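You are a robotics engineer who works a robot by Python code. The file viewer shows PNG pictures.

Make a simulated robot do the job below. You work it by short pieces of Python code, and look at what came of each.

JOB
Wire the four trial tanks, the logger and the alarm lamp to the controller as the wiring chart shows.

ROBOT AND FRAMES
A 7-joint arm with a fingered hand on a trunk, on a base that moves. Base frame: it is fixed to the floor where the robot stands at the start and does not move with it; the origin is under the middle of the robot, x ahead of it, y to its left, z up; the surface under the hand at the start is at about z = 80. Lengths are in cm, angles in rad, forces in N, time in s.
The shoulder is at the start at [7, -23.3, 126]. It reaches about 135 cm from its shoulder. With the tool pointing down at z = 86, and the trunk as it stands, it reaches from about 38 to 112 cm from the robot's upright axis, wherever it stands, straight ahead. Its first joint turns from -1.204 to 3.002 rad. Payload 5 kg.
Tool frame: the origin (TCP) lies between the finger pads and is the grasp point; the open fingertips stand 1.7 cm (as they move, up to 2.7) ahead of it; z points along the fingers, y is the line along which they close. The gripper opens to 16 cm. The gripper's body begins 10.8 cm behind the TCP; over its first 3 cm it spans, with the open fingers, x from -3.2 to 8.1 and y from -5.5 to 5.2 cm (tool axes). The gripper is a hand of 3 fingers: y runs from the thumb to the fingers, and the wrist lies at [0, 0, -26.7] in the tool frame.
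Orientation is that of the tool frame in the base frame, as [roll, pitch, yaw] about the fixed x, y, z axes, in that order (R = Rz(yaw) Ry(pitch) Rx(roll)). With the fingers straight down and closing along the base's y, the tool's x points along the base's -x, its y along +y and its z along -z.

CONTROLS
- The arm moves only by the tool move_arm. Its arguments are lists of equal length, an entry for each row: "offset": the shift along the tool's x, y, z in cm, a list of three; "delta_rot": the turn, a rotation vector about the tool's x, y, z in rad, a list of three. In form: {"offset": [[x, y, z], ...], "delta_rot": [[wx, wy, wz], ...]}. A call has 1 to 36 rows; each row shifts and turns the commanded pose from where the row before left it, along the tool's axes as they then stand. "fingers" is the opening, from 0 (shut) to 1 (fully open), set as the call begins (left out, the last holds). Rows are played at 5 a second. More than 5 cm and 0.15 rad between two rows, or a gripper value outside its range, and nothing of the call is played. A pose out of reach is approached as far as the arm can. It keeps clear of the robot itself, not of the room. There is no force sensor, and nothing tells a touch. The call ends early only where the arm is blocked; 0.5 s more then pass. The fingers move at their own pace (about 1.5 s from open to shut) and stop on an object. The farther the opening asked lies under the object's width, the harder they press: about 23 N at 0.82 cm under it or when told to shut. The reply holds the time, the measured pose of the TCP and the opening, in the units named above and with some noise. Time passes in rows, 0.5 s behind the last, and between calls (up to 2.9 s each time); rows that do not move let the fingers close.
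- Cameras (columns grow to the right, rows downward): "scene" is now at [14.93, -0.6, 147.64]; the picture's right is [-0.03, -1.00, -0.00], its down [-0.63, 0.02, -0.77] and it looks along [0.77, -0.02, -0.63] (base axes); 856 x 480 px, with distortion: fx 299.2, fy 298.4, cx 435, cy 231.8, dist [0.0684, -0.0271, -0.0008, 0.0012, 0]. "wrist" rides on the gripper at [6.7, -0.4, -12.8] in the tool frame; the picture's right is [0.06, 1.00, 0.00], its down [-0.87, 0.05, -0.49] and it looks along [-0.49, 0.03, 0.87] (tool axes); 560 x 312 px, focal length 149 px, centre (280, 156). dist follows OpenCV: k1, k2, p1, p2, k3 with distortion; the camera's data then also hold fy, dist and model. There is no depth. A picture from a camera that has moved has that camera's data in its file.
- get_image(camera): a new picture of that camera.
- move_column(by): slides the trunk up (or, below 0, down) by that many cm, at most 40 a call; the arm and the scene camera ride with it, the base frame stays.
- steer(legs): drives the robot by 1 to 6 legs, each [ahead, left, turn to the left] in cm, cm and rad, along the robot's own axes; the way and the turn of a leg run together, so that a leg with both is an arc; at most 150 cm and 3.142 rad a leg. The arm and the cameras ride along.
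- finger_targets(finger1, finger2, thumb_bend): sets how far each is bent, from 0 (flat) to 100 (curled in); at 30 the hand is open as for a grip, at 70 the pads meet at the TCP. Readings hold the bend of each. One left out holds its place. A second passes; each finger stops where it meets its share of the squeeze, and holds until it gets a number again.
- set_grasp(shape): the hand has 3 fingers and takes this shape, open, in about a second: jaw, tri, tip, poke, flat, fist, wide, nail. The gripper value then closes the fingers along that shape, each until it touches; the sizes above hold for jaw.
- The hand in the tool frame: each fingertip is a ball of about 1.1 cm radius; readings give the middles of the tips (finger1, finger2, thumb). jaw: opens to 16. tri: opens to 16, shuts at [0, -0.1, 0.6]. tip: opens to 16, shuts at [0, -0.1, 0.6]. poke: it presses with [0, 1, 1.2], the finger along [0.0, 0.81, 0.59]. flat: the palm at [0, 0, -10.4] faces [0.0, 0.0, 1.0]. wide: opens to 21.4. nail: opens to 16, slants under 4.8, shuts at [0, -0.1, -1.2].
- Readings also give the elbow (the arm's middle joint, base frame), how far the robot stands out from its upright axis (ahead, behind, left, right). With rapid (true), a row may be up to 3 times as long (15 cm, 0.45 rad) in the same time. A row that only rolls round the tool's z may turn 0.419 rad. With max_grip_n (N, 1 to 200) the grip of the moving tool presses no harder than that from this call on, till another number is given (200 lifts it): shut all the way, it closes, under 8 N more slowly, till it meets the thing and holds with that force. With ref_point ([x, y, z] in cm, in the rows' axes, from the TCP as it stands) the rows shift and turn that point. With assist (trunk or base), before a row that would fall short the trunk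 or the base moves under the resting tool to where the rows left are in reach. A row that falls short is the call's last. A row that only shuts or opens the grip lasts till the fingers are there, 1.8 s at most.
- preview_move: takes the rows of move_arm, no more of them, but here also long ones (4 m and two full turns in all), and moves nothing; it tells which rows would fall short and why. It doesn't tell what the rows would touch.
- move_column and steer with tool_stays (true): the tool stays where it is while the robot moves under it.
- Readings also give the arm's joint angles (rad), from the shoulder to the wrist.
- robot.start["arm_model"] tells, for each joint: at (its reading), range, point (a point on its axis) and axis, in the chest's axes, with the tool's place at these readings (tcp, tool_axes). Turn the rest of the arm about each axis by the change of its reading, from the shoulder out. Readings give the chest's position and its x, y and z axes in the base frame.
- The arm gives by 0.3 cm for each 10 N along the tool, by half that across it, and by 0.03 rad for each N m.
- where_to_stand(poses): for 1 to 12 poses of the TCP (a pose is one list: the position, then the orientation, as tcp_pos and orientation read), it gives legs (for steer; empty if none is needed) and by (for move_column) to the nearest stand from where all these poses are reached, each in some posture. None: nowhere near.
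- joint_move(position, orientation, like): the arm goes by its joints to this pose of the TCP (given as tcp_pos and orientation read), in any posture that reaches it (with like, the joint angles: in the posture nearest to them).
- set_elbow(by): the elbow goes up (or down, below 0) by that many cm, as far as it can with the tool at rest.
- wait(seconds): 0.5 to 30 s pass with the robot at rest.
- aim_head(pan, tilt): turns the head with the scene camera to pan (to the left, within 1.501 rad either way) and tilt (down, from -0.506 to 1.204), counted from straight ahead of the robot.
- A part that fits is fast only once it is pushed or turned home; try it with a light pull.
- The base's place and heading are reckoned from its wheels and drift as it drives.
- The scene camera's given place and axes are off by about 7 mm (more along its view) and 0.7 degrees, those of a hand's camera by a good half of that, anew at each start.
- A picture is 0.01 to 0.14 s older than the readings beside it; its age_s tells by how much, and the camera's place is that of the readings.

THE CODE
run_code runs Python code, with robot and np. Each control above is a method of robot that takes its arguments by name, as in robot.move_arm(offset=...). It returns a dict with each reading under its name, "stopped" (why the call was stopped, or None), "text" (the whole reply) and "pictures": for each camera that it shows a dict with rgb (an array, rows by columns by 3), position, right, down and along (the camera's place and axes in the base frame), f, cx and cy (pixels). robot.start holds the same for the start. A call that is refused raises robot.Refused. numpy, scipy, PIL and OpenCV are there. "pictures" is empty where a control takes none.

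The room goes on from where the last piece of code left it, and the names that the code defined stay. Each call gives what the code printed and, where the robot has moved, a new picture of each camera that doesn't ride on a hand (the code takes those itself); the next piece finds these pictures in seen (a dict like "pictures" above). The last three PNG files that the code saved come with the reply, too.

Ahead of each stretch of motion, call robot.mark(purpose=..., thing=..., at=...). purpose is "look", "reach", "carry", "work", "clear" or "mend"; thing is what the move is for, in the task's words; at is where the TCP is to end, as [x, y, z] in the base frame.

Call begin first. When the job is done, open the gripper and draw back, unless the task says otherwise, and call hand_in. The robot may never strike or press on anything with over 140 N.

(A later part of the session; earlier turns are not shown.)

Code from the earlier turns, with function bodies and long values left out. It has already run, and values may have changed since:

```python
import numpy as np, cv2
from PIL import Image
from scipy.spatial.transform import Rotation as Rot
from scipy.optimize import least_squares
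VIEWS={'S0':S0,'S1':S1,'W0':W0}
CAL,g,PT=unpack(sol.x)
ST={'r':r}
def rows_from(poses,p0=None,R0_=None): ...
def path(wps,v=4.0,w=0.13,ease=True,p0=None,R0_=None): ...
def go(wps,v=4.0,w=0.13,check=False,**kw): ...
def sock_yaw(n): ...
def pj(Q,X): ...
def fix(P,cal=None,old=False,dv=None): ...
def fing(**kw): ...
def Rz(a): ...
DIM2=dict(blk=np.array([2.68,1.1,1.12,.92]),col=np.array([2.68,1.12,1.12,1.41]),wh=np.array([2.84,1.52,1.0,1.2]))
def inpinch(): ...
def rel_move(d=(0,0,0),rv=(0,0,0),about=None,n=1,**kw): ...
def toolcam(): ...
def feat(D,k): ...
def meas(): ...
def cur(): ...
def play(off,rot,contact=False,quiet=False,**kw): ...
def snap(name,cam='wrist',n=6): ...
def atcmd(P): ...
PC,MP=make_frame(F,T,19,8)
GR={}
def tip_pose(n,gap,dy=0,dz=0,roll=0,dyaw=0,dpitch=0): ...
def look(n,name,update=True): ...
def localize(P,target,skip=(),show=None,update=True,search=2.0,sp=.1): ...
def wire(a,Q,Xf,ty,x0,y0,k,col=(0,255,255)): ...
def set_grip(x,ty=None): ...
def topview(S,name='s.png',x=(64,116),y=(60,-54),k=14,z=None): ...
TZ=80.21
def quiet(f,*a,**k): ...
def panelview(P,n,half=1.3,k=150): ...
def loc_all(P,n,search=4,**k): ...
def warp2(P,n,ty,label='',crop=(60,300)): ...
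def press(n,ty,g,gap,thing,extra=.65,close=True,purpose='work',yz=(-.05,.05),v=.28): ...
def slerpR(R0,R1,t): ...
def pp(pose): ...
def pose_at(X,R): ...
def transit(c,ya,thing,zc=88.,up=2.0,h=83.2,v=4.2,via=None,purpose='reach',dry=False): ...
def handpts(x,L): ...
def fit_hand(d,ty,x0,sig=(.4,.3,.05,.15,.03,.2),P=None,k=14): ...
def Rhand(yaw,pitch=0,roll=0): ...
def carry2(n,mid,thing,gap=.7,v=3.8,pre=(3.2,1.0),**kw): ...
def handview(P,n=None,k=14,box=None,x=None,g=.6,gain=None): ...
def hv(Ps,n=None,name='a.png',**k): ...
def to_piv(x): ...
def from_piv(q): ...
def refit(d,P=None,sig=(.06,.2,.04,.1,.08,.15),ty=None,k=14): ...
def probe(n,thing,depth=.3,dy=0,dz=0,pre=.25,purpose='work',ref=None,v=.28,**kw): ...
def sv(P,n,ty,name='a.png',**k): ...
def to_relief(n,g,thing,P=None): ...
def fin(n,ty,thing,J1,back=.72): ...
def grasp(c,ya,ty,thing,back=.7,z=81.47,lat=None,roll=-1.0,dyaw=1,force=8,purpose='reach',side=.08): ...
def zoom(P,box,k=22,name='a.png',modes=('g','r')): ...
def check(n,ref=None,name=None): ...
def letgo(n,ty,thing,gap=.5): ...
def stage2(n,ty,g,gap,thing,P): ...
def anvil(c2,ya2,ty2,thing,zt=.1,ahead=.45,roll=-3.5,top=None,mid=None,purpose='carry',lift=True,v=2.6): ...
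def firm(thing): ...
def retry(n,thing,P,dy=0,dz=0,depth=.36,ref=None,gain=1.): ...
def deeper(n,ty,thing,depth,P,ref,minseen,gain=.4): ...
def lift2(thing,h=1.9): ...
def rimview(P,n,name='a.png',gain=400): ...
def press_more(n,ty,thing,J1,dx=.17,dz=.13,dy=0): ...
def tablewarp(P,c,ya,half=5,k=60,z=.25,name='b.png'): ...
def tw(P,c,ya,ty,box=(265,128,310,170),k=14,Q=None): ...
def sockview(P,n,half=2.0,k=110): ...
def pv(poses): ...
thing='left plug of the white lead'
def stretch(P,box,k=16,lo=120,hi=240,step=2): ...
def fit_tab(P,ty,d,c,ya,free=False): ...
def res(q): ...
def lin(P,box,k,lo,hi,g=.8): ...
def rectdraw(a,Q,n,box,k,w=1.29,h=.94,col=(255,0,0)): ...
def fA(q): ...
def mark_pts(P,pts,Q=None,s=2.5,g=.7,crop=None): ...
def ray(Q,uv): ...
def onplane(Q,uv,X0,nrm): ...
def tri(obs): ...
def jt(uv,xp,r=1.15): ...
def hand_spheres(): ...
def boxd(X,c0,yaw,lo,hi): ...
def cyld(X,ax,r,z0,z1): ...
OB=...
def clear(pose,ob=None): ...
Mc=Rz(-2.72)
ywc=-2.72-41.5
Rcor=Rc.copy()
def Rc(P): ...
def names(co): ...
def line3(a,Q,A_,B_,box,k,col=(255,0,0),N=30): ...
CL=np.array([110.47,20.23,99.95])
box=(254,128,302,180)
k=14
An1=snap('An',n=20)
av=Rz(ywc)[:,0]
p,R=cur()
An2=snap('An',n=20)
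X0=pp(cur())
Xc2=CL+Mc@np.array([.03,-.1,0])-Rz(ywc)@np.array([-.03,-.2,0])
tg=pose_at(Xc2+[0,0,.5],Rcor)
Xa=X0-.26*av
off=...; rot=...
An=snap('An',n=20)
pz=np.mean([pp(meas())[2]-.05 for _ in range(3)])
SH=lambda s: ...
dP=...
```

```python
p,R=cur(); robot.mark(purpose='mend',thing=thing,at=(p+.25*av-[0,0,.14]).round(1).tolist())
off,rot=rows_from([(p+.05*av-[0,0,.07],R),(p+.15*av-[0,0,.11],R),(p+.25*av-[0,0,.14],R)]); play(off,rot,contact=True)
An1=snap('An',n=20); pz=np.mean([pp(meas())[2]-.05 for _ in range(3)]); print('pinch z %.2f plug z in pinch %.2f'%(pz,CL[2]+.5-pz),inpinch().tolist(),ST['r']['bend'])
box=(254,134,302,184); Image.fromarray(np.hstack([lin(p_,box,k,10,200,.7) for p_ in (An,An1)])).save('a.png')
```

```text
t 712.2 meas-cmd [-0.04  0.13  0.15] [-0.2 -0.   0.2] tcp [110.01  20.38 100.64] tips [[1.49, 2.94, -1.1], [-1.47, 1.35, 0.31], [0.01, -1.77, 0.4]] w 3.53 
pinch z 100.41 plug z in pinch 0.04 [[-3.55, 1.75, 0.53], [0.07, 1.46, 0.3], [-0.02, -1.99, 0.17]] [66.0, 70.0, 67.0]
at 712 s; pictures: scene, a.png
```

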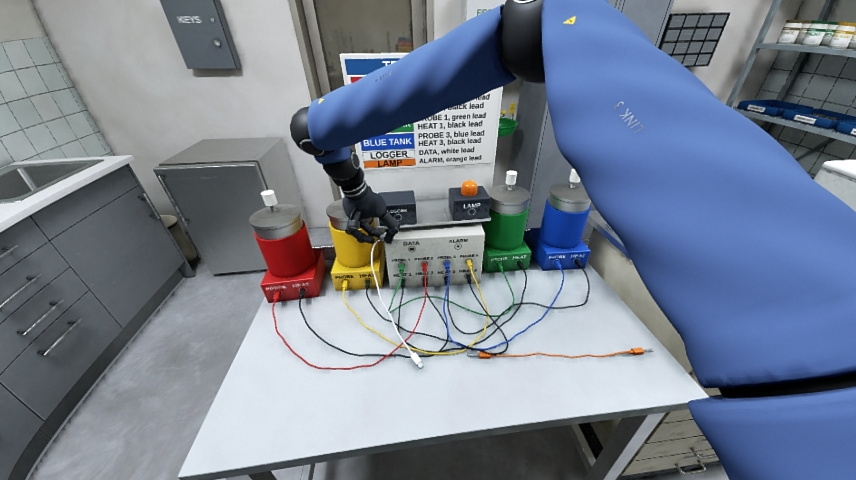

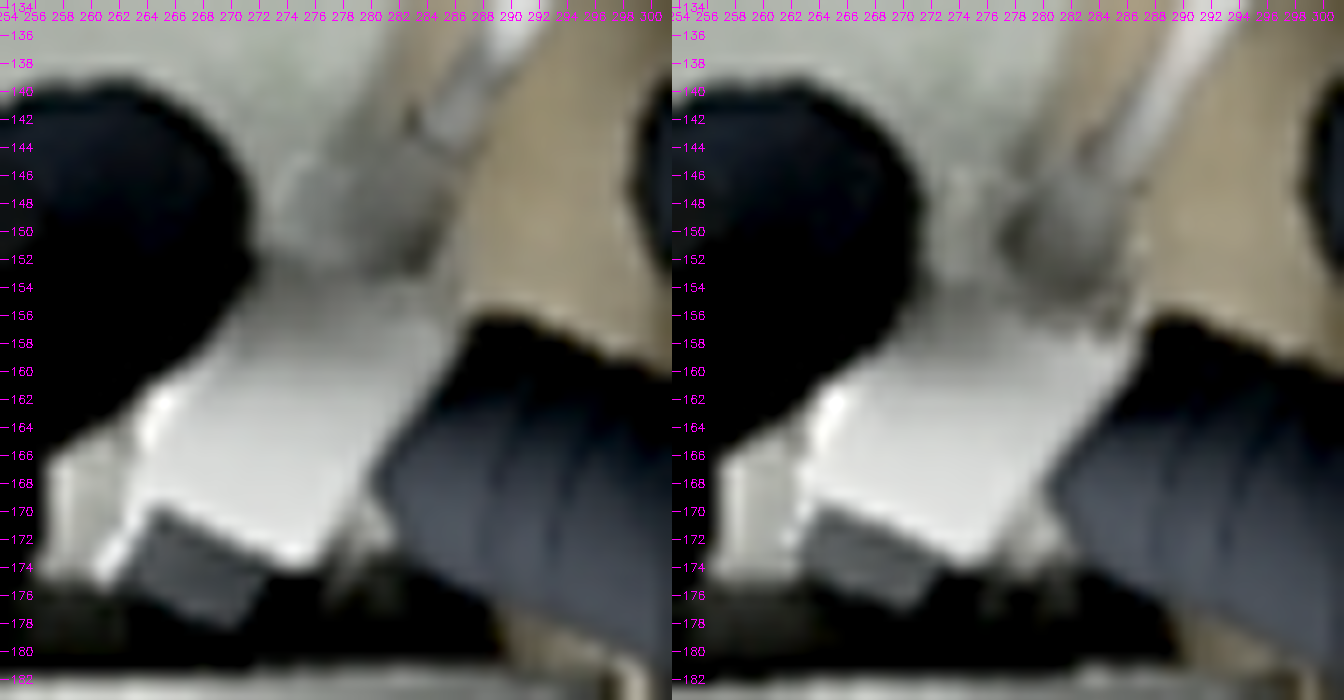

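```python
robot.mark(purpose='mend',thing=thing,at=(cur()[0]+.08*av).round(1).tolist())
rel_move((.08*av+[0,.04,0]).tolist(),contact=True,max_grip_n=200,quiet=True) if False else None
p,R=cur(); off,rot=rows_from([(p+.08*av+[0,.03,0],R)]); play(off,rot,contact=True,max_grip_n=200)
fing(finger2=73,thumb_bend=70)
An2=snap('An2',n=20); print(inpinch().tolist(),np.mean([pp(meas()) for _ in range(3)],0)-pp(cur()))
Image.fromarray(np.hstack([lin(p_,box,k,10,200,.7) for p_ in (An1,An2)])).save('a.png')
```

```text
t 712.5 meas-cmd [-0.1   0.14  0.15] [-0.2 -0.   0.2] tcp [110.07  20.35 100.64] tips [[1.49, 2.94, -1.1], [-1.47, 1.35, 0.31], [0.01, -1.77, 0.4]] w 3.53 
t 713.7 bend [66.0, 70.0, 68.0] tips [[1.49, 2.94, -1.1], [-1.53, 1.2, 0.57], [-0.01, -1.61, 0.51]] d 3.20 
[[-3.55, 1.75, 0.53], [0.27, 1.35, 0.09], [-0.02, -1.84, 0.05]] [-0.109  0.183  0.004]
at 714 s; pictures: scene, a.png
```

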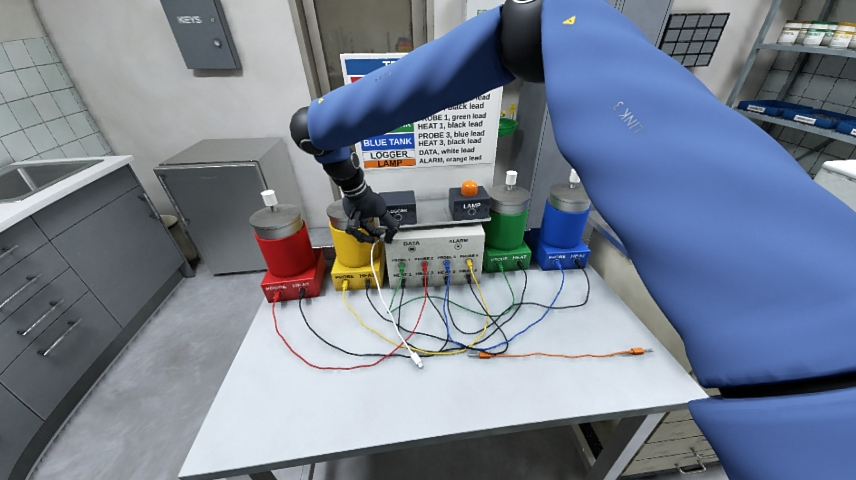

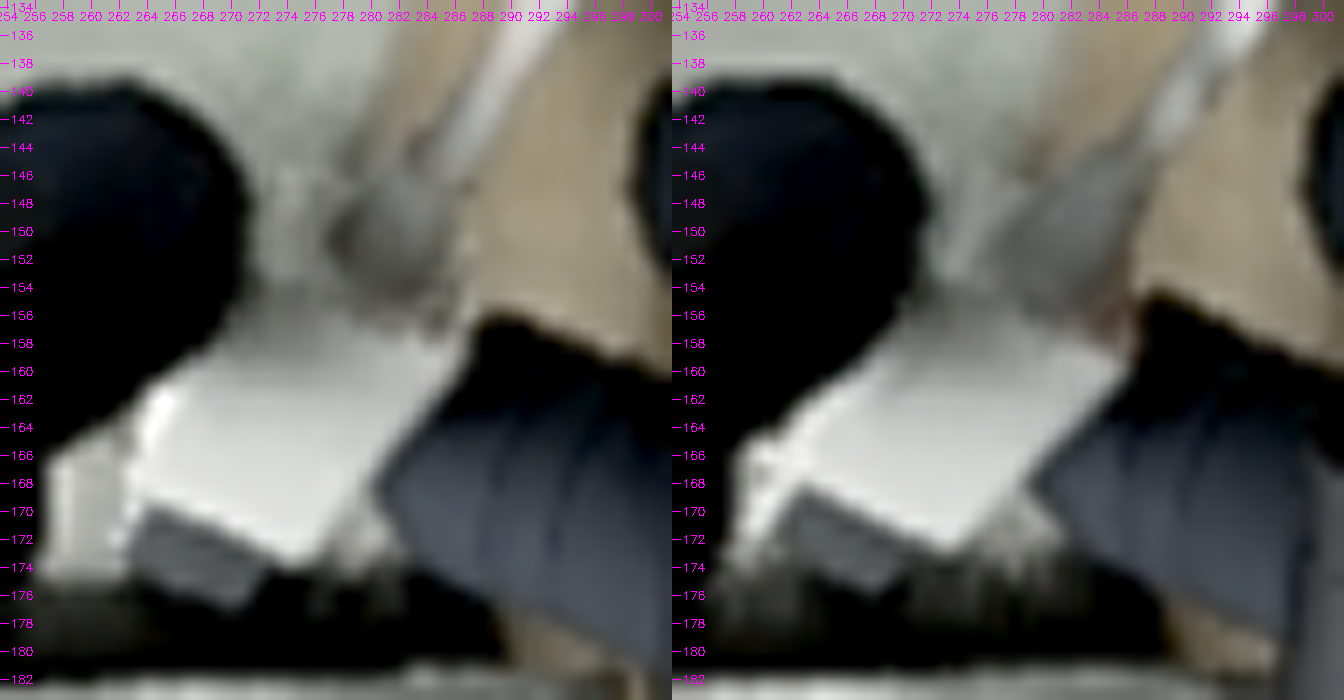

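```python
dP={(-1,-1,1):(271.6,153.3),(-1,1,1):(286.0,159.0),(1,1,1):(273.2,173.2),(1,-1,1):(260.8,167.3),SH(-1):(259.0,172.0),SH(1):(268.2,176.2)}
x=fit_hand(dP,'wh',[.55,-.25,.1,-.05,.03,0.],sig=(.1,.3,.08,.2,.2,.2),P=An2); set_grip(x,'wh')
p,R=cur(); X=pp((p,R)); n='DATA'
wps=[pose_at(X-.3*av+[0,0,.5],R)+(.5,),pose_at(X-1.6*av+[0,0,1.5],R)+(1.0,),pose_at([105.5,19,101],Rhand(-26))+(1.8,),pose_at([103.6,14,97.8],Rhand(-4)),tip_pose(n,2.2,dz=.3),tip_pose(n,.8)+(.9,)]
off,rot=path(wps,v=2.0,w=.11); print(len(off),robot.preview_move(offset=off[:36],delta_rot=rot[:36])['text'][:30])
def sweep(off,rot):
    pc_,Rc_=cur(); out=[]
    for o_,r_ in zip(off,rot):
        pc_=pc_+Rc_@np.array(o_); Rc_=Rc_@Rot.from_rotvec(r_).as_matrix(); cl=clear((pc_,Rc_))
        tipW=[pc_+Rc_@q for q in handpts(GR['x'],[[DIM2[GR['ty']][0]/2+DIM2[GR['ty']][3],s1*.55,s2*.4] for s1 in (-1,1) for s2 in (-1,1)])]
        out.append((round(float(min([v[0] for v in cl.values()]+[9])),1),round(float(min(min(OB[o](t) for o in OB) for t in tipW)),1)))
    return out
sw=sweep(off,rot); print(sw)
if min(s_[1] for s_ in sw[1:])>.25:
    robot.mark(purpose='carry',thing=thing,at=wps[-1][0].round(1).tolist()); play(off,rot)
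    P=look(n,'DATAa'); P=snap('DATAb',n=30); localize(P,n,update=False)
    box=(252,146,292,184); k=19
    a=lin(P,box,k,0,240,.9); b=lin(P,box,k,10,130,.8); rectdraw(b,P['Q'],n,box,k); Image.fromarray(np.hstack([a,b])).save('a.png')
    S=snap('S',cam='scene',n=6); topview(S)
```

```text
in hand [ 0.6  -0.31  0.17] [-2.6  1.4 -0.7] sd [0.07 0.03 0.06] [0.6 0.8 1.9] res [ 0.4 -0.5 -0.4  0.3 -0.  -0.1 -0.   0.4  0.5  0.2 -0.4 -0.5]
tip in pinch [ 3.13 -0.43  0.23]
13 every row is in reach
fingerti
[(0.1, 0.5), (0.7, 0.8), (1.3, 1.3), (2.0, 1.7), (2.2, 1.5), (9.0, 2.1), (9.0, 2.5), (9.0, 3.0), (9.0, 3.3), (9.0, 3.3), (9.0, 2.1), (9.0, 1.2), (2.5, 0.8)]
t 716.8 meas-cmd [-0.1   0.11  0.01] [ 0.1  0.  -0.1] tcp [105.28  12.46  96.16] tips [[1.49, 2.94, -1.1], [-1.52, 1.63, 0.77], [0.04, -1.14, 0.46]] w 3.09 
rings DATA 0.43(-0.0,0.1) ALARM 1.00(0.0,-0.0) | seen-cmd [-0.01  0.04  0.  ] [ 0.1  0.  -0.1]
tip [-0.89  0.11  0.  ] [-0.1 -0.   0.1]
rings DATA 0.43(-0.0,0.0) ALARM 1.00(0.0,-0.0) | seen-cmd [0.   0.01 0.01] [ 0. -0. -0.]
at 726 s; pictures: scene, a.png, s.png
```

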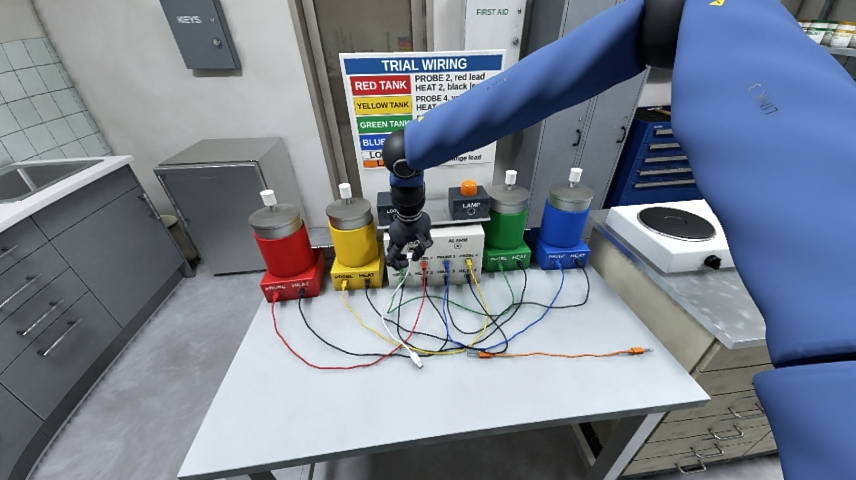

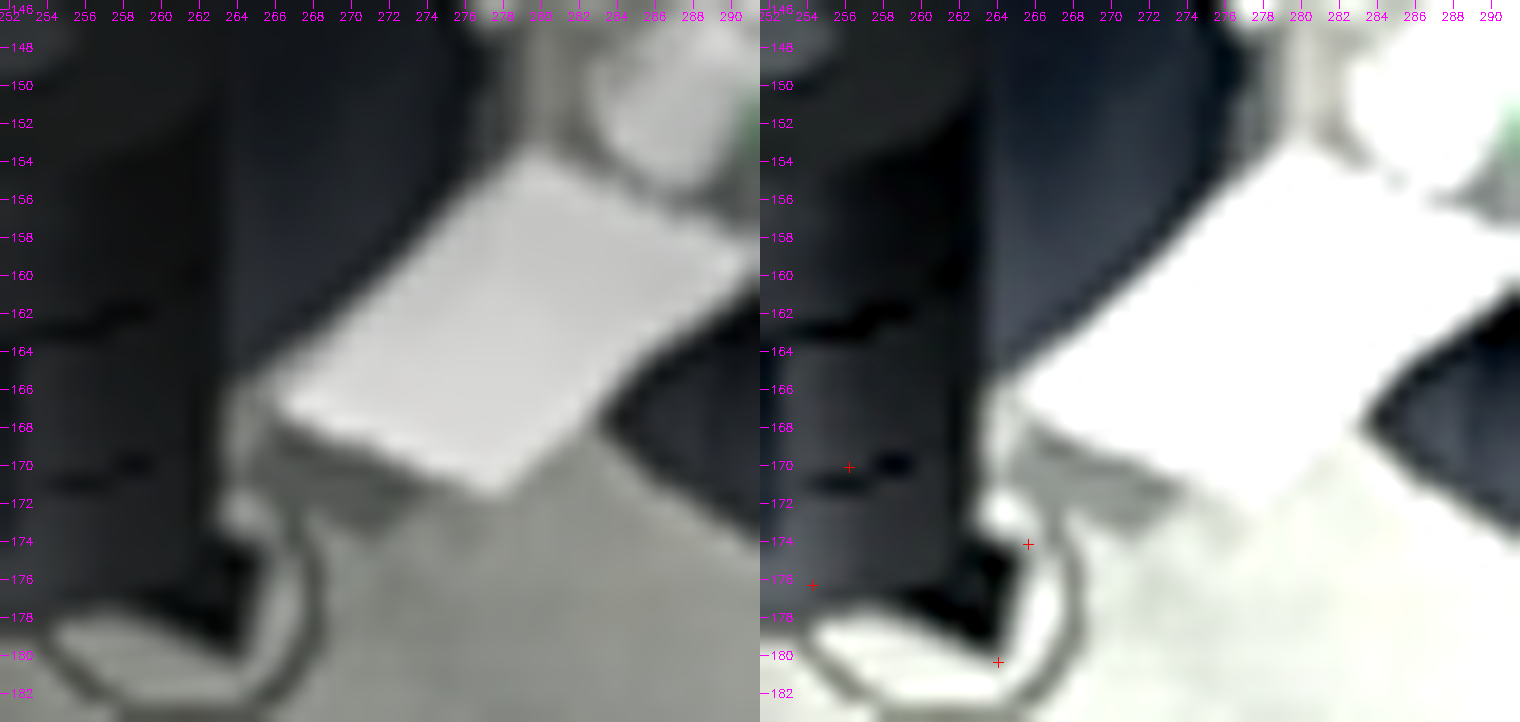

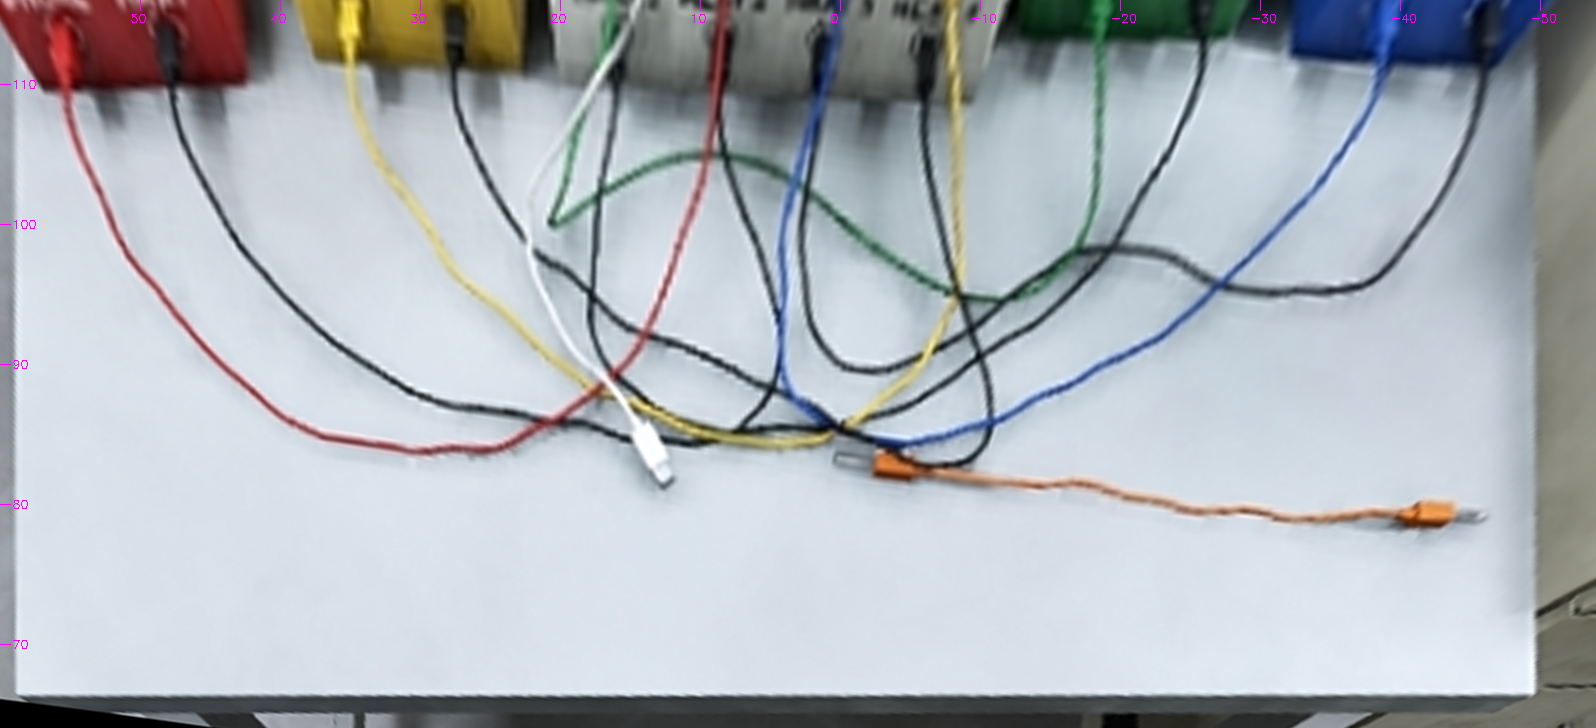

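```python
box=(258,142,298,178); k=19
a=lin(P,box,k,20,235,1.0); b=lin(P,box,k,50,170,1.0); Image.fromarray(np.hstack([a,b])).save('a.png'); print(inpinch().tolist())
from scipy.ndimage import map_coordinates
def edgeline(P,p0,p1,half=2.2,N=14,sign=0):
    g=P['rgb'].astype(float).mean(2); p0,p1=np.array(p0,float),np.array(p1,float); t=(p1-p0)/np.linalg.norm(p1-p0); nn=np.array([-t[1],t[0]]); out=[]
    ss=np.arange(-half,half+.01,.05)
    for q in np.linspace(p0,p1,N):
        pr=map_coordinates(g,[q[1]+ss*nn[1],q[0]+ss*nn[0]],order=3); d=np.gradient(pr); d=d*sign if sign else abs(d); i=np.argmax(d); out.append(q+ss[i]*nn)
    out=np.array(out); m=out.mean(0); u=np.linalg.svd(out-m)[2][0]; u*=np.sign(u@t); r=(out-m)@np.array([-u[1],u[0]])
    print('edge mid',m.round(2),'angle %.1f'%np.degrees(np.arctan2(u[1],u[0])),'rms %.2f'%r.std()); return out
E={}
E['front']=edgeline(P,(267,168.2),(276.5,171.6),sign=-1)
E['rear']=edgeline(P,(281,153.8),(290.5,157.9),sign=1,half=1.6)
E['left']=edgeline(P,(267,164.3),(277.5,154.8),sign=1)
E['right']=edgeline(P,(279,171),(290,161.3),sign=-1)
E['shell']=edgeline(P,(267.6,172.6),(270.6,173.9),sign=1,half=1.5,N=6)
print('socket top'); edgeline(P,(259,178),(263.3,180),sign=1,half=1.5,N=8);
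```

```text
[[-3.55, 1.75, 0.53], [0.16, 1.74, -0.15], [-0.26, -1.42, 0.02]]
edge mid [271.89 169.51] angle 20.6 rms 0.10
edge mid [285.63 156.13] angle 21.7 rms 0.21
edge mid [272.25 159.55] angle -42.9 rms 0.18
edge mid [284.24 165.85] angle -40.8 rms 0.16
edge mid [269.18 173.06] angle 32.1 rms 0.10
socket top
edge mid [261.08 179.15] angle 23.6 rms 0.08
at 726 s; pictures: a.png
```

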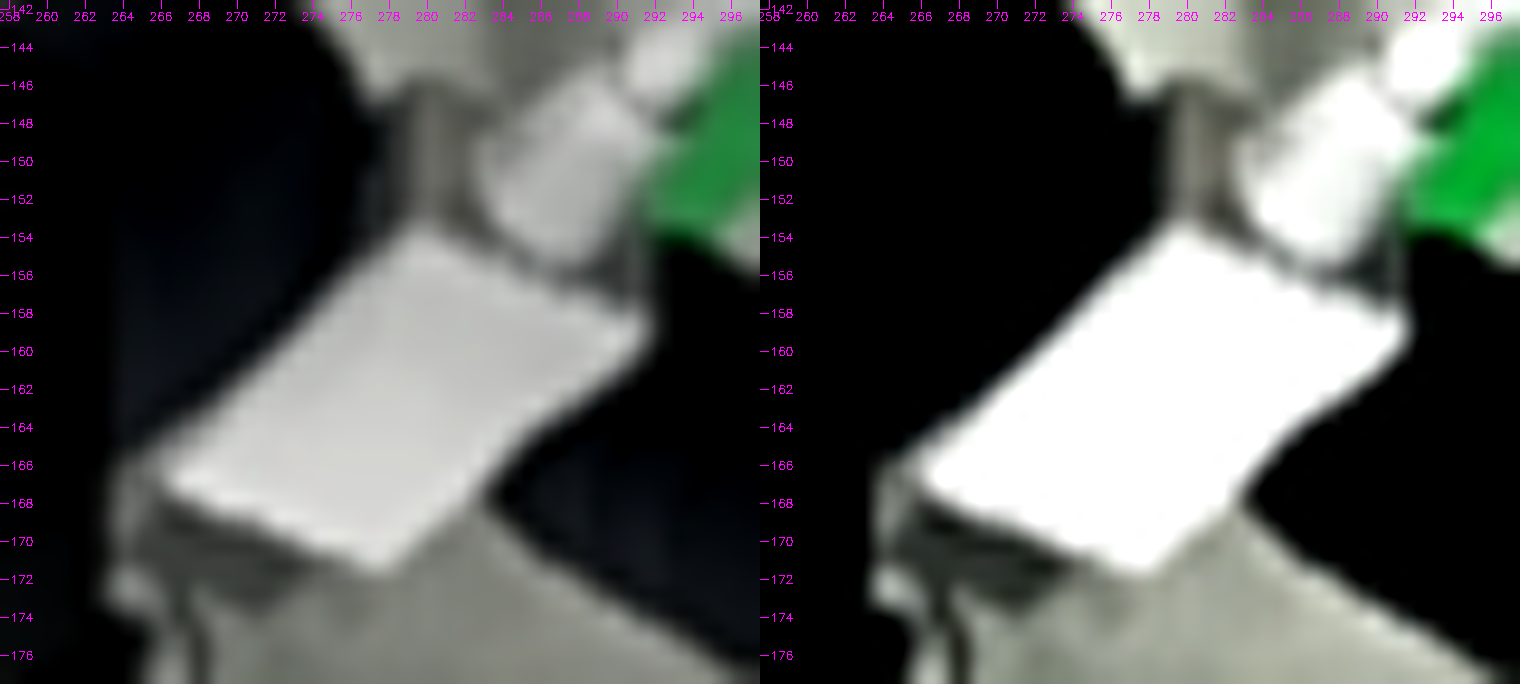

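```python
def lineres(proj,pts,A3,B3):
    U=proj(np.array([A3,B3],float)); t=(U[1]-U[0])/np.linalg.norm(U[1]-U[0]); return (pts-U[0])@np.array([-t[1],t[0]])
def wlines(g):  # g: xf,xr,yl,yr,xs
    return {'front':([g[0],-.7,.5],[g[0],.7,.5]),'rear':([g[1],-.7,.5],[g[1],.7,.5]),'left':([-1.3,g[2],.45],[1.3,g[2],.45]),'right':([-1.3,g[3],.45],[1.3,g[3],.45]),'shell':([g[4],-.5,.4],[g[4],.5,.4]),'shr':([1.5,g[5],.4],[2.3,g[5],.4])}
print('flat plug'); A_=VIEWS['g0']
EA={'front':edgeline(A_,(270,164.2),(277,167.4),sign=-1),'rear':edgeline(A_,(280.5,150.4),(290.5,155.2),sign=1,half=1.4),'right':edgeline(A_,(281.5,167.3),(288,160.6),sign=-1,half=1.6),'shell':edgeline(A_,(268,167.9),(274,170.5),sign=1,half=1.5),'shr':edgeline(A_,(275.8,170),(277.4,168.3),sign=1,half=1.2,N=4)}
QA=fix(atcmd(A_)); prA=lambda L:pj(QA,np.array([74.09,44.15,TZ+.5])+L@Rz(72.6).T)
g0=np.array([1.39,-1.39,-.76,.76,2.36,.55])
s=least_squares(lambda g:np.r_[np.concatenate([lineres(prA,EA[k_],*wlines(g)[k_]) for k_ in EA]),.01*(g-g0)],g0); GW=s.x.copy(); print('edge positions',GW.round(2),'rms',s.fun.std().round(2))
for k_ in EA:
    U=prA(np.array(wlines(GW)[k_],float)); print(k_,'model angle %.1f'%np.degrees(np.arctan2(*(U[1]-U[0])[::-1])))
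```

```text
flat plug
edge mid [273.44 165.93] angle 22.3 rms 0.09
edge mid [285.34 153.13] angle 26.9 rms 0.29
edge mid [284.78 163.98] angle -42.8 rms 0.41
edge mid [270.94 169.35] angle 20.9 rms 0.09
edge mid [276.86 169.4 ] angle -43.4 rms 0.02
edge positions [ 1.38 -1.27 -0.76  0.79  2.28  0.53] rms 0.27
front model angle 24.0
rear model angle 25.5
right model angle 132.6
shell model angle 23.6
shr model angle 131.8
at 726 s; pictures: none, as the robot has not moved
```

```python
GW=np.array([1.38,-1.28,-.76,.78,2.3,.53])
def wfit(P,E,d,sig=(.06,.3,.05,.15,.1,.3),x0=None):
    L=np.array([feat(DIM2['wh'],k_) for k_ in d]); U=np.array(list(d.values())); q0=to_piv(GR['x'] if x0 is None else x0); TCm=toolcam()
    def f(q):
        x=from_piv(q); pr=lambda L:pj(TCm,handpts(x,L))
        return np.r_[np.concatenate([lineres(pr,E[k_],*wlines(GW)[k_])/.25/np.sqrt(len(E[k_])/3.) for k_ in E]),((pr(L)-U)/.45).ravel(),(q-q0)/np.array(sig)]
    s=least_squares(f,q0); x=from_piv(s.x); sd=np.sqrt(np.diag(np.linalg.inv(s.jac.T@s.jac)))
    print('in hand',x[:3].round(2),np.degrees(x[3:]).round(1),'piv change',(s.x-q0)[:3].round(2),'sd',sd[:3].round(2),np.degrees(sd[3:]).round(1),'corner res',(s.fun[-6-U.size:-6]*.45).round(1))
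    c0=pj(TCm,handpts(x,[[0,0,0]]))[0].round().astype(int); bx=(c0[0]-22,c0[1]-18,c0[0]+20,c0[1]+22)
    P['fitim']=wire(lin(P,bx,16,10,235,.9),TCm,lambda L:handpts(x,L),'wh',bx[0],bx[1],16); return x
SH=lambda s:('p',2.3,s*.53,.4)
E['right']=edgeline(P,(278.8,171.0),(282,168),sign=-1,N=6,half=1.6); del E['left']
E['shr']=edgeline(P,(272,173.4),(274,171.6),sign=1,N=4,half=1.2)
x=wfit(P,E,{(-1,-1,1):(279.5,152.9),(-1,1,1):(292.8,158.6),(1,1,1):(277.8,172.0),(1,-1,1):(264.8,166.8),(-1,-1,-1):(279.8,145.6),SH(1):(271.4,174.2)},sig=(.1,.4,.08,.15,.1,.3))
Image.fromarray(P['fitim']).save('a.png')
```

```text
edge mid [280.28 169.37] angle -40.8 rms 0.02
edge mid [273.03 172.54] angle -38.8 rms 0.07
in hand [0.29 0.15 0.03] [-7.8  2.4 -7.3] piv change [-0.31  0.47 -0.14] sd [0.06 0.03 0.06] [0.5 0.5 1.4] corner res [ 0.3 -0.2 -0.3 -0.  -0.3 -0.3  0.8  0.2  0.2 -0.3  0.1 -0.1]
at 726 s; pictures: a.png
```

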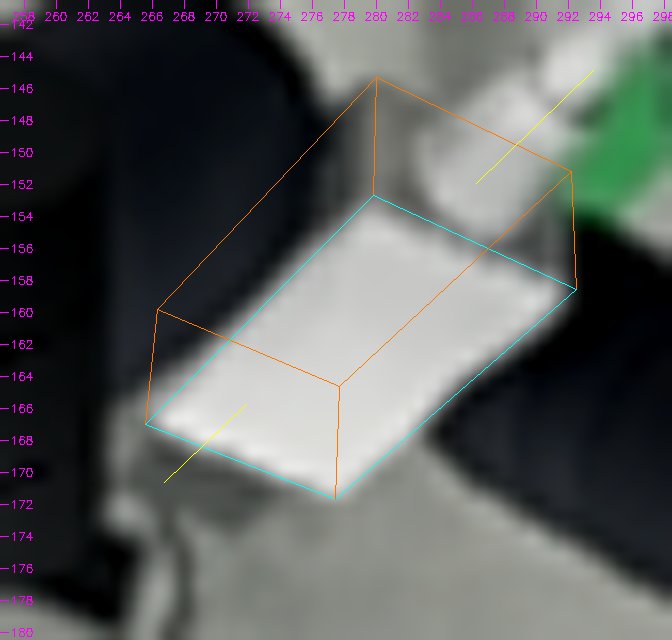

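```python
def set_full(x,dyaw=0,dpitch=0):
    set_grip(x); GR['R']=MP@Rot.from_euler('ZYX',[x[3]-np.radians(dyaw),-(x[4]-np.radians(dpitch)),x[5]]).as_matrix()
xw=x.copy(); xw[0]+=.02; xw[2]-=.02; set_full(xw,dyaw=-2.5,dpitch=2.0)
for dep in (.3,.6,.8): print(dep,clear(tip_pose(n,-dep)))
robot.mark(purpose='carry',thing=thing,at=tip_pose(n,.3)[0].round(1).tolist())
go([tip_pose(n,.3)+(.4,)],v=.5,w=.07)
P=look(n,'DATAa'); P=snap('DATAb',n=30); localize(P,n,update=False); print(inpinch().tolist())
def wview(P,box=(254,148,296,182),k=18):
    a=lin(P,box,k,20,235,.9); b=lin(P,box,k,15,150,.9); rectdraw(b,P['Q'],n,box,k)
    for u in pj(toolcam(),handpts(GR['x'],[[2.3,-.53,.4],[2.3,.53,.4],[1.38,-.76,.5],[1.38,.76,.5],[-1.3,.76,.5],[-1.3,-.76,.5]])): cv2.circle(b,(int((u[0]-box[0]+.5)*k),int((u[1]-box[1]+.5)*k)),2,(0,200,255),-1)
    return a,b
Image.fromarray(np.hstack(wview(P))).save('a.png')
```

```text
tip in pinch [ 2.82 -0.2   0.12]
0.3 {'ctrl': (np.float64(0.7), 'th2')}
0.6 {'ctrl': (np.float64(0.42), 'th2')}
0.8 {'ctrl': (np.float64(0.23), 'th2')}
t 727.6 meas-cmd [ 0.04 -0.03 -0.02] [-0.1  0.1  0.1] tcp [106.18  11.92  96.13] tips [[1.49, 2.94, -1.1], [-1.52, 1.63, 0.77], [0.04, -1.14, 0.46]] w 3.06 
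rings DATA 0.41(-0.0,0.1) ALARM 1.00(0.0,-0.0) | seen-cmd [ 0.06 -0.07  0.06] [ 0.  -0.  -0.1]
tip [-0.23 -0.08  0.06] [-0.  0. -0.]
rings DATA 0.42(-0.0,0.0) ALARM 1.00(-0.0,-0.0) | seen-cmd [-0.   -0.01  0.  ] [ 0. -0. -0.]
[[-3.55, 1.75, 0.53], [0.16, 1.74, -0.15], [-0.26, -1.42, 0.02]]
at 735 s; pictures: scene, a.png
```

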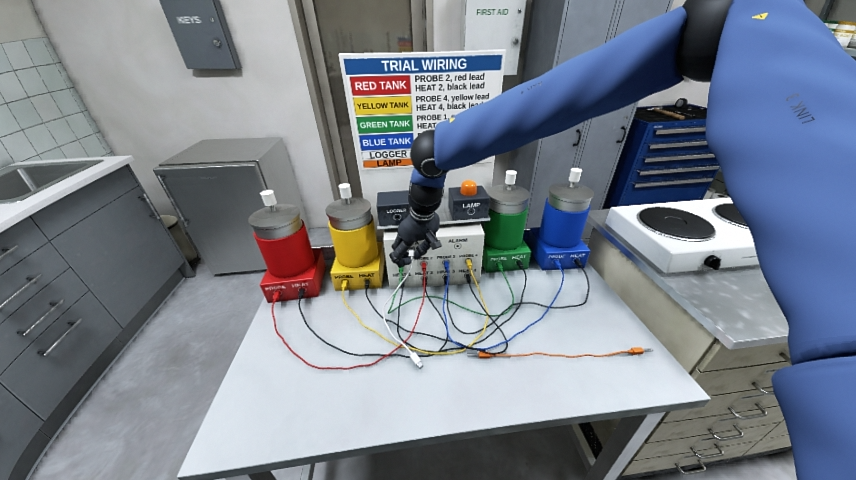

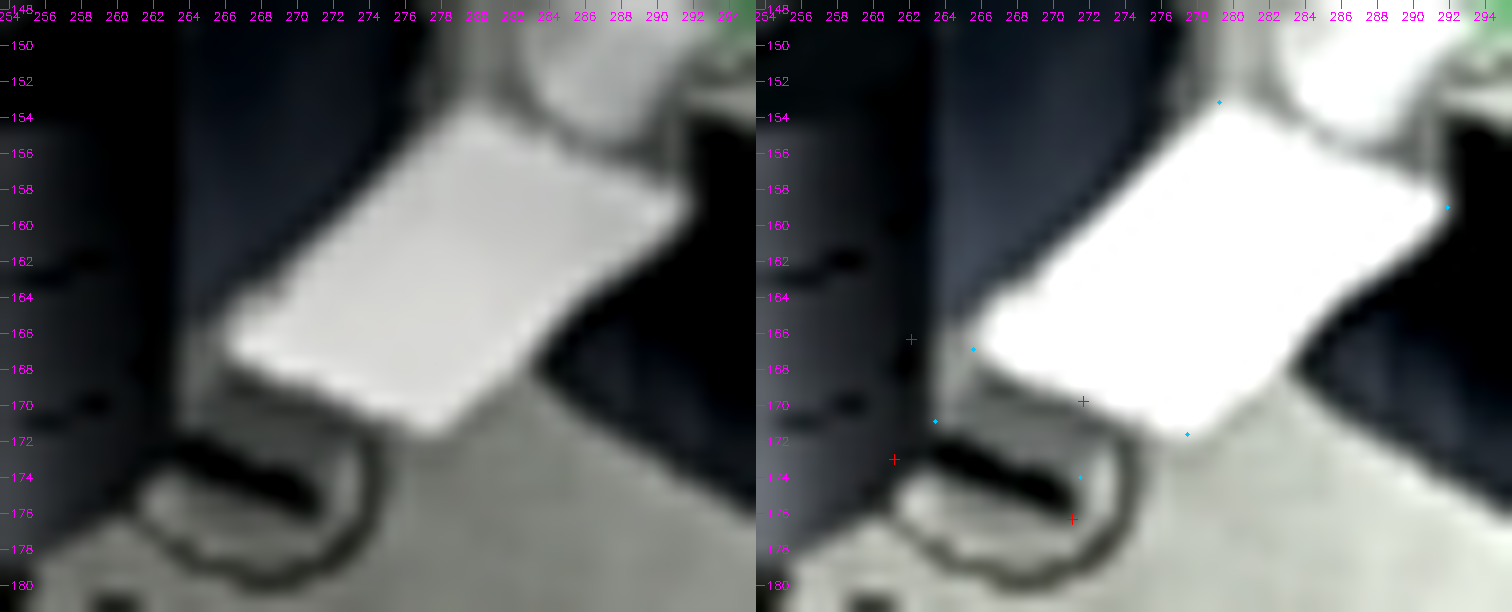

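```python
Pref=P; P=probe(n,thing,depth=.3,pre=.12,dy=-.02,ref=Pref,v=.16)
Image.fromarray(np.hstack(wview(P))).save('a.png')
```

```text
t 735.9 meas-cmd [-0.09  0.02 -0.08] [-0.1  0.1  0. ] tcp [106.77  11.88  96.13] tips [[1.49, 2.94, -1.1], [-1.52, 1.63, 0.77], [-0.03, -0.99, 0.46]] w 2.98 
rings DATA 0.35(0.0,0.0) ALARM 1.00(0.0,-0.0) | seen-cmd [-0.15  0.04 -0.02] [ 0.  0. -0.]
tip cmd [ 0.3  -0.02  0.  ] seen [ 0.15  0.01 -0.02] [-0. -0.  0.] meas [ 0.21 -0.01 -0.08] [[-3.55, 1.75, 0.53], [0.16, 1.74, -0.15], [-0.25, -1.26, 0.03]]
plug shift px [ 0.75  -0.125] match 0.96
at 739 s; pictures: scene, a.png
```

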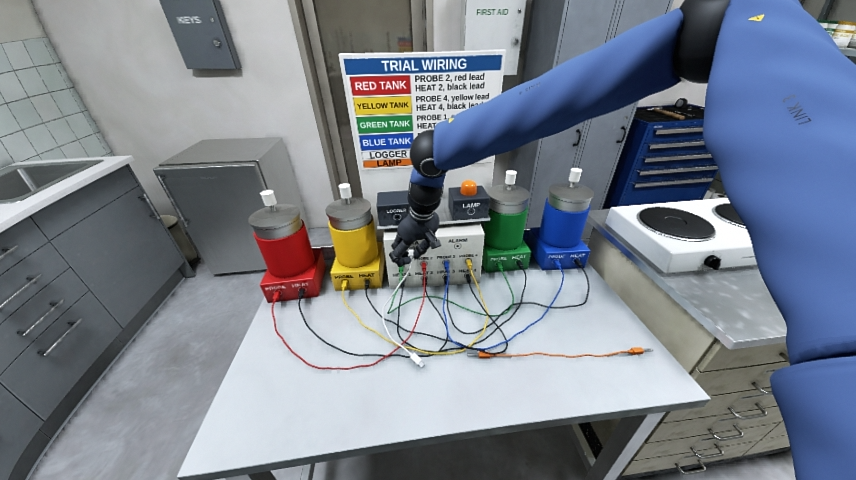

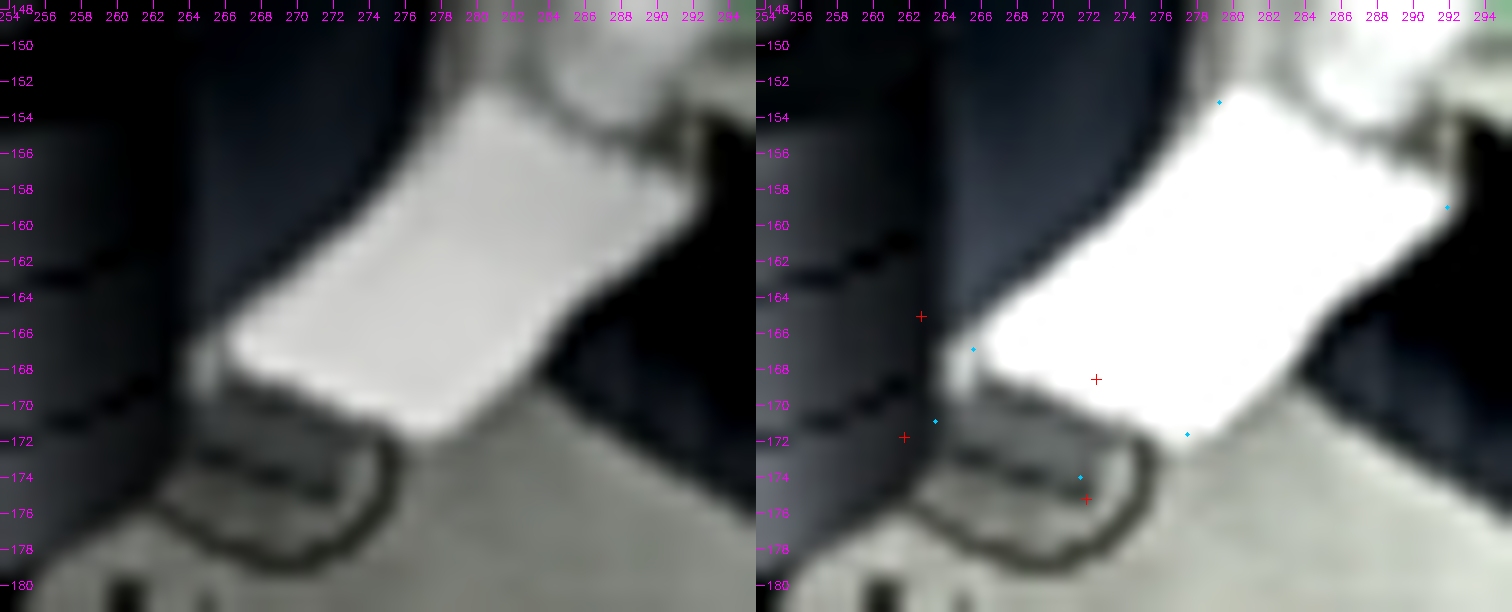

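```python
P=retry(n,thing,P,dy=-.14,dz=-.02,depth=.36,ref=Pref,gain=.3)
Image.fromarray(np.hstack(wview(P))).save('a.png')
```

```text
t 740.4 meas-cmd [-0.14  0.01 -0.11] [-0.2  0.1  0.1] tcp [106.83  11.76  96.11] tips [[1.49, 2.94, -1.1], [-1.52, 1.63, 0.77], [-0.03, -0.99, 0.46]] w 2.96 
rings DATA 0.38(0.0,-0.0) ALARM 1.00(-0.0,-0.0) | seen-cmd [-0.13  0.07 -0.04] [0. 0. 0.]
tip cmd [ 0.36 -0.14 -0.02] seen [ 0.22 -0.08 -0.06] [ 0. -0.  0.] meas [ 0.22 -0.13 -0.14] [[-3.55, 1.75, 0.53], [0.16, 1.74, -0.15], [-0.25, -1.26, 0.03]]
plug shift px [ 0.75  -0.375] match 0.95
at 740 s; pictures: scene, a.png
```

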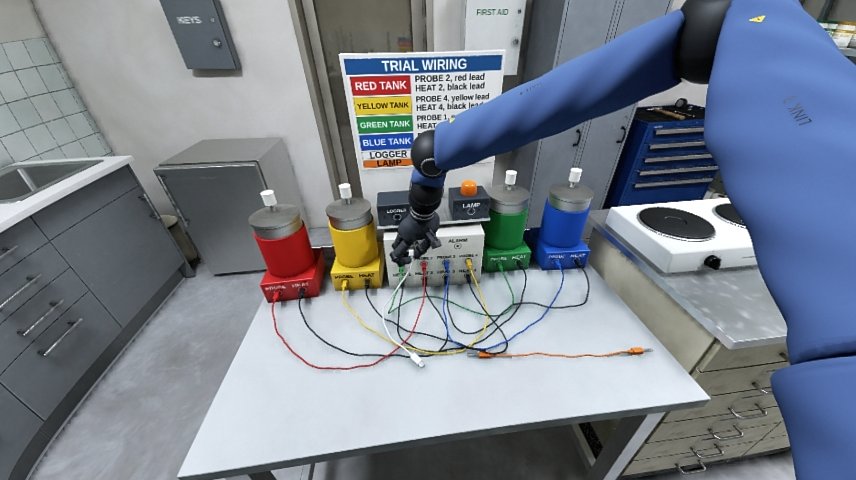

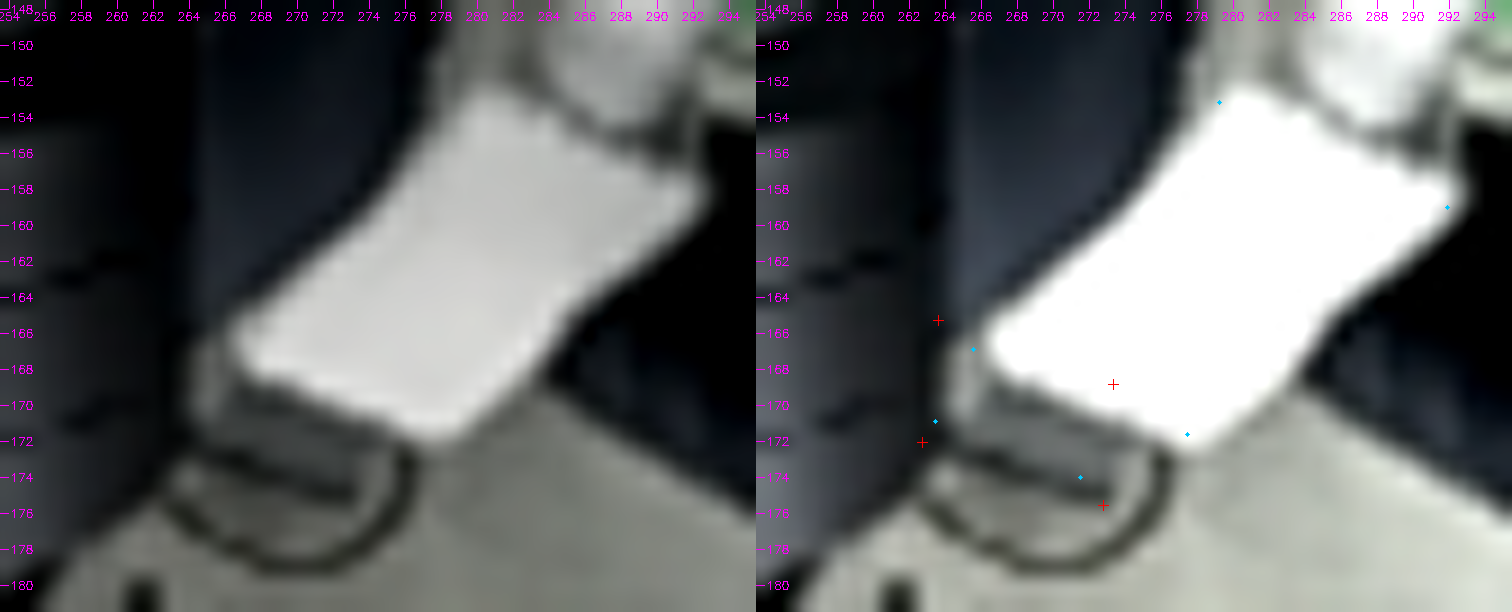

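```python
def profile(P,n,ys=(-.1,.1,.3),zs=np.arange(-.3,.85,.04)):
    M=Rz(np.degrees(sock_yaw(n))); g=P['rgb'].astype(float).mean(2); o=[]
    for z_ in zs:
        U=pj(P['Q'],PT[n]+np.array([[0,y_,z_] for y_ in ys])@M.T); o.append(map_coordinates(g,[U[:,1],U[:,0]],order=3).mean())
    return zs,np.array(o)
P=check(n); 
for p_ in (Pref,P):
    zs,o=profile(p_,n); print(' '.join('%.2f:%d'%(a_,b_) for a_,b_ in zip(zs,o)))
def panelimg(P,n,half=1.2,k=240,lo=10,hi=150):
    M=Rz(np.degrees(sock_yaw(n))); N=int(2*half*k); gz,gy=np.meshgrid(np.linspace(half,-half,N),np.linspace(half,-half,N),indexing='ij')
    W=PT[n]+np.stack([0*gy,gy,gz],-1).reshape(-1,3)@M.T; uv=pj(P['Q'],W).reshape(N,N,2).astype(np.float32)
    im=(np.clip((P['rgb'].astype(float)-lo)/(hi-lo),0,1)**.9*255).astype(np.uint8); a=cv2.remap(im,uv[...,0],uv[...,1],cv2.INTER_CUBIC)
    for sy in (-1,1):
        for sz in (-1,1): cv2.drawMarker(a,(int((half-sy*.645)*k),int((half-sz*.47)*k)),(255,0,0),cv2.MARKER_CROSS,15,1)
    return a
Image.fromarray(np.hstack([panelimg(Pref,n),panelimg(P,n)])).save('a.png')
```

```text
rings DATA 0.38(0.0,-0.0) ALARM 1.00(-0.0,-0.0) | seen-cmd [-0.13  0.07 -0.04] [0. 0. 0.]
tip cmd [ 0.36 -0.14 -0.02] seen [ 0.22 -0.08 -0.06] [ 0. -0.  0.] meas [ 0.22 -0.13 -0.14] [[-3.55, 1.75, 0.53], [0.16, 1.74, -0.15], [-0.25, -1.26, 0.03]]
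-0.30:55 -0.26:56 -0.22:59 -0.18:61 -0.14:63 -0.10:63 -0.06:64 -0.02:65 0.02:64 0.06:63 0.10:58 0.14:50 0.18:39 0.22:27 0.26:16 0.30:10 0.34:9 0.38:15 0.42:25 0.46:38 0.50:52 0.54:64 0.58:73 0.62:78 0.66:81 0.70:83 0.74:86 0.78:90 0.82:94
-0.30:156 -0.26:131 -0.22:105 -0.18:82 -0.14:67 -0.10:58 -0.06:56 -0.02:57 0.02:59 0.06:62 0.10:64 0.14:66 0.18:66 0.22:65 0.26:63 0.30:58 0.34:51 0.38:44 0.42:40 0.46:40 0.50:45 0.54:52 0.58:61 0.62:67 0.66:71 0.70:73 0.74:74 0.78:75 0.82:78
at 740 s; pictures: a.png
```

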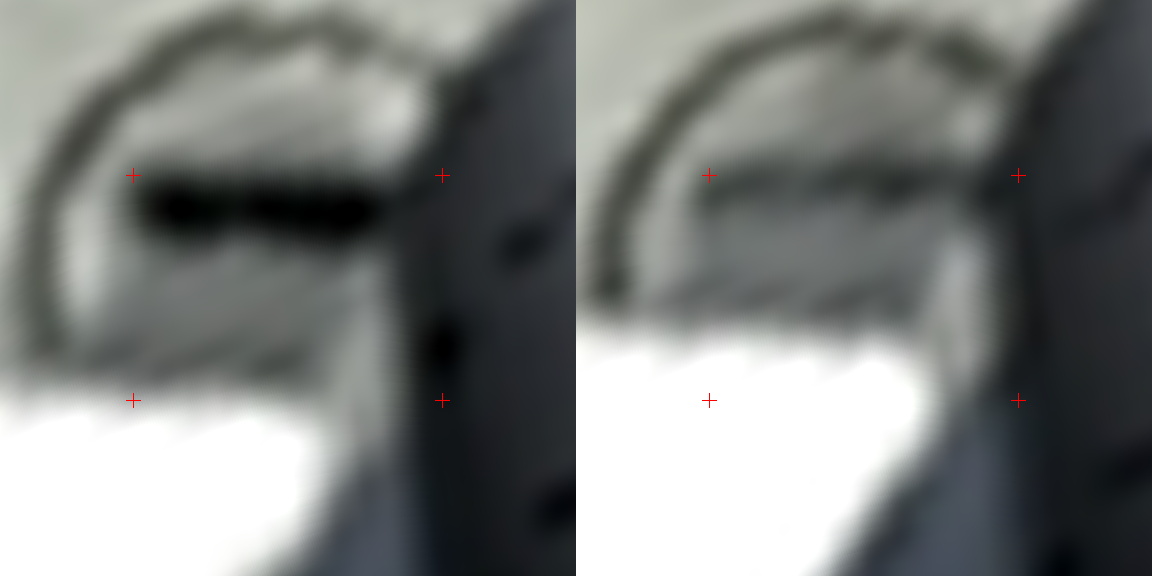

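```python
robot.mark(purpose='work',thing=thing,at=tip_pose(n,-.02,dy=-.22)[0].round(1).tolist())
off,rot=rows_from([tip_pose(n,-.05,dy=-.16,dz=-.03),tip_pose(n,0,dy=-.22,dz=-.04)]); play(off,rot,contact=True)
P1=check(n,Pref); zs,o=profile(P1,n); print(' '.join('%.2f:%d'%(a_,b_) for a_,b_ in zip(zs,o)))
Image.fromarray(np.hstack([panelimg(P,n),panelimg(P1,n)])).save('a.png')
```

```text
t 741.1 meas-cmd [-0.1   0.02  0.03] [-0.2  0.1 -0. ] tcp [106.46  11.69  96.09] tips [[1.49, 2.94, -1.1], [-1.52, 1.63, 0.77], [-0.03, -0.99, 0.46]] w 2.97 
rings DATA 0.42(0.0,0.1) ALARM 1.00(0.0,-0.0) | seen-cmd [-0.13  0.03 -0.  ] [ 0.  0. -0.]
tip cmd [-0.   -0.22 -0.04] seen [-0.13 -0.2  -0.04] [-0. -0.  0.] meas [-0.1  -0.19 -0.02] [[-3.55, 1.75, 0.53], [0.16, 1.74, -0.15], [-0.25, -1.26, 0.03]]
plug shift px [0.75 0.  ] match 0.97
-0.30:57 -0.26:59 -0.22:62 -0.18:65 -0.14:67 -0.10:68 -0.06:68 -0.02:69 0.02:70 0.06:72 0.10:73 0.14:71 0.18:65 0.22:54 0.26:41 0.30:29 0.34:21 0.38:19 0.42:25 0.46:35 0.50:50 0.54:64 0.58:76 0.62:84 0.66:88 0.70:90 0.74:92 0.78:94 0.82:96
at 746 s; pictures: scene, a.png
```

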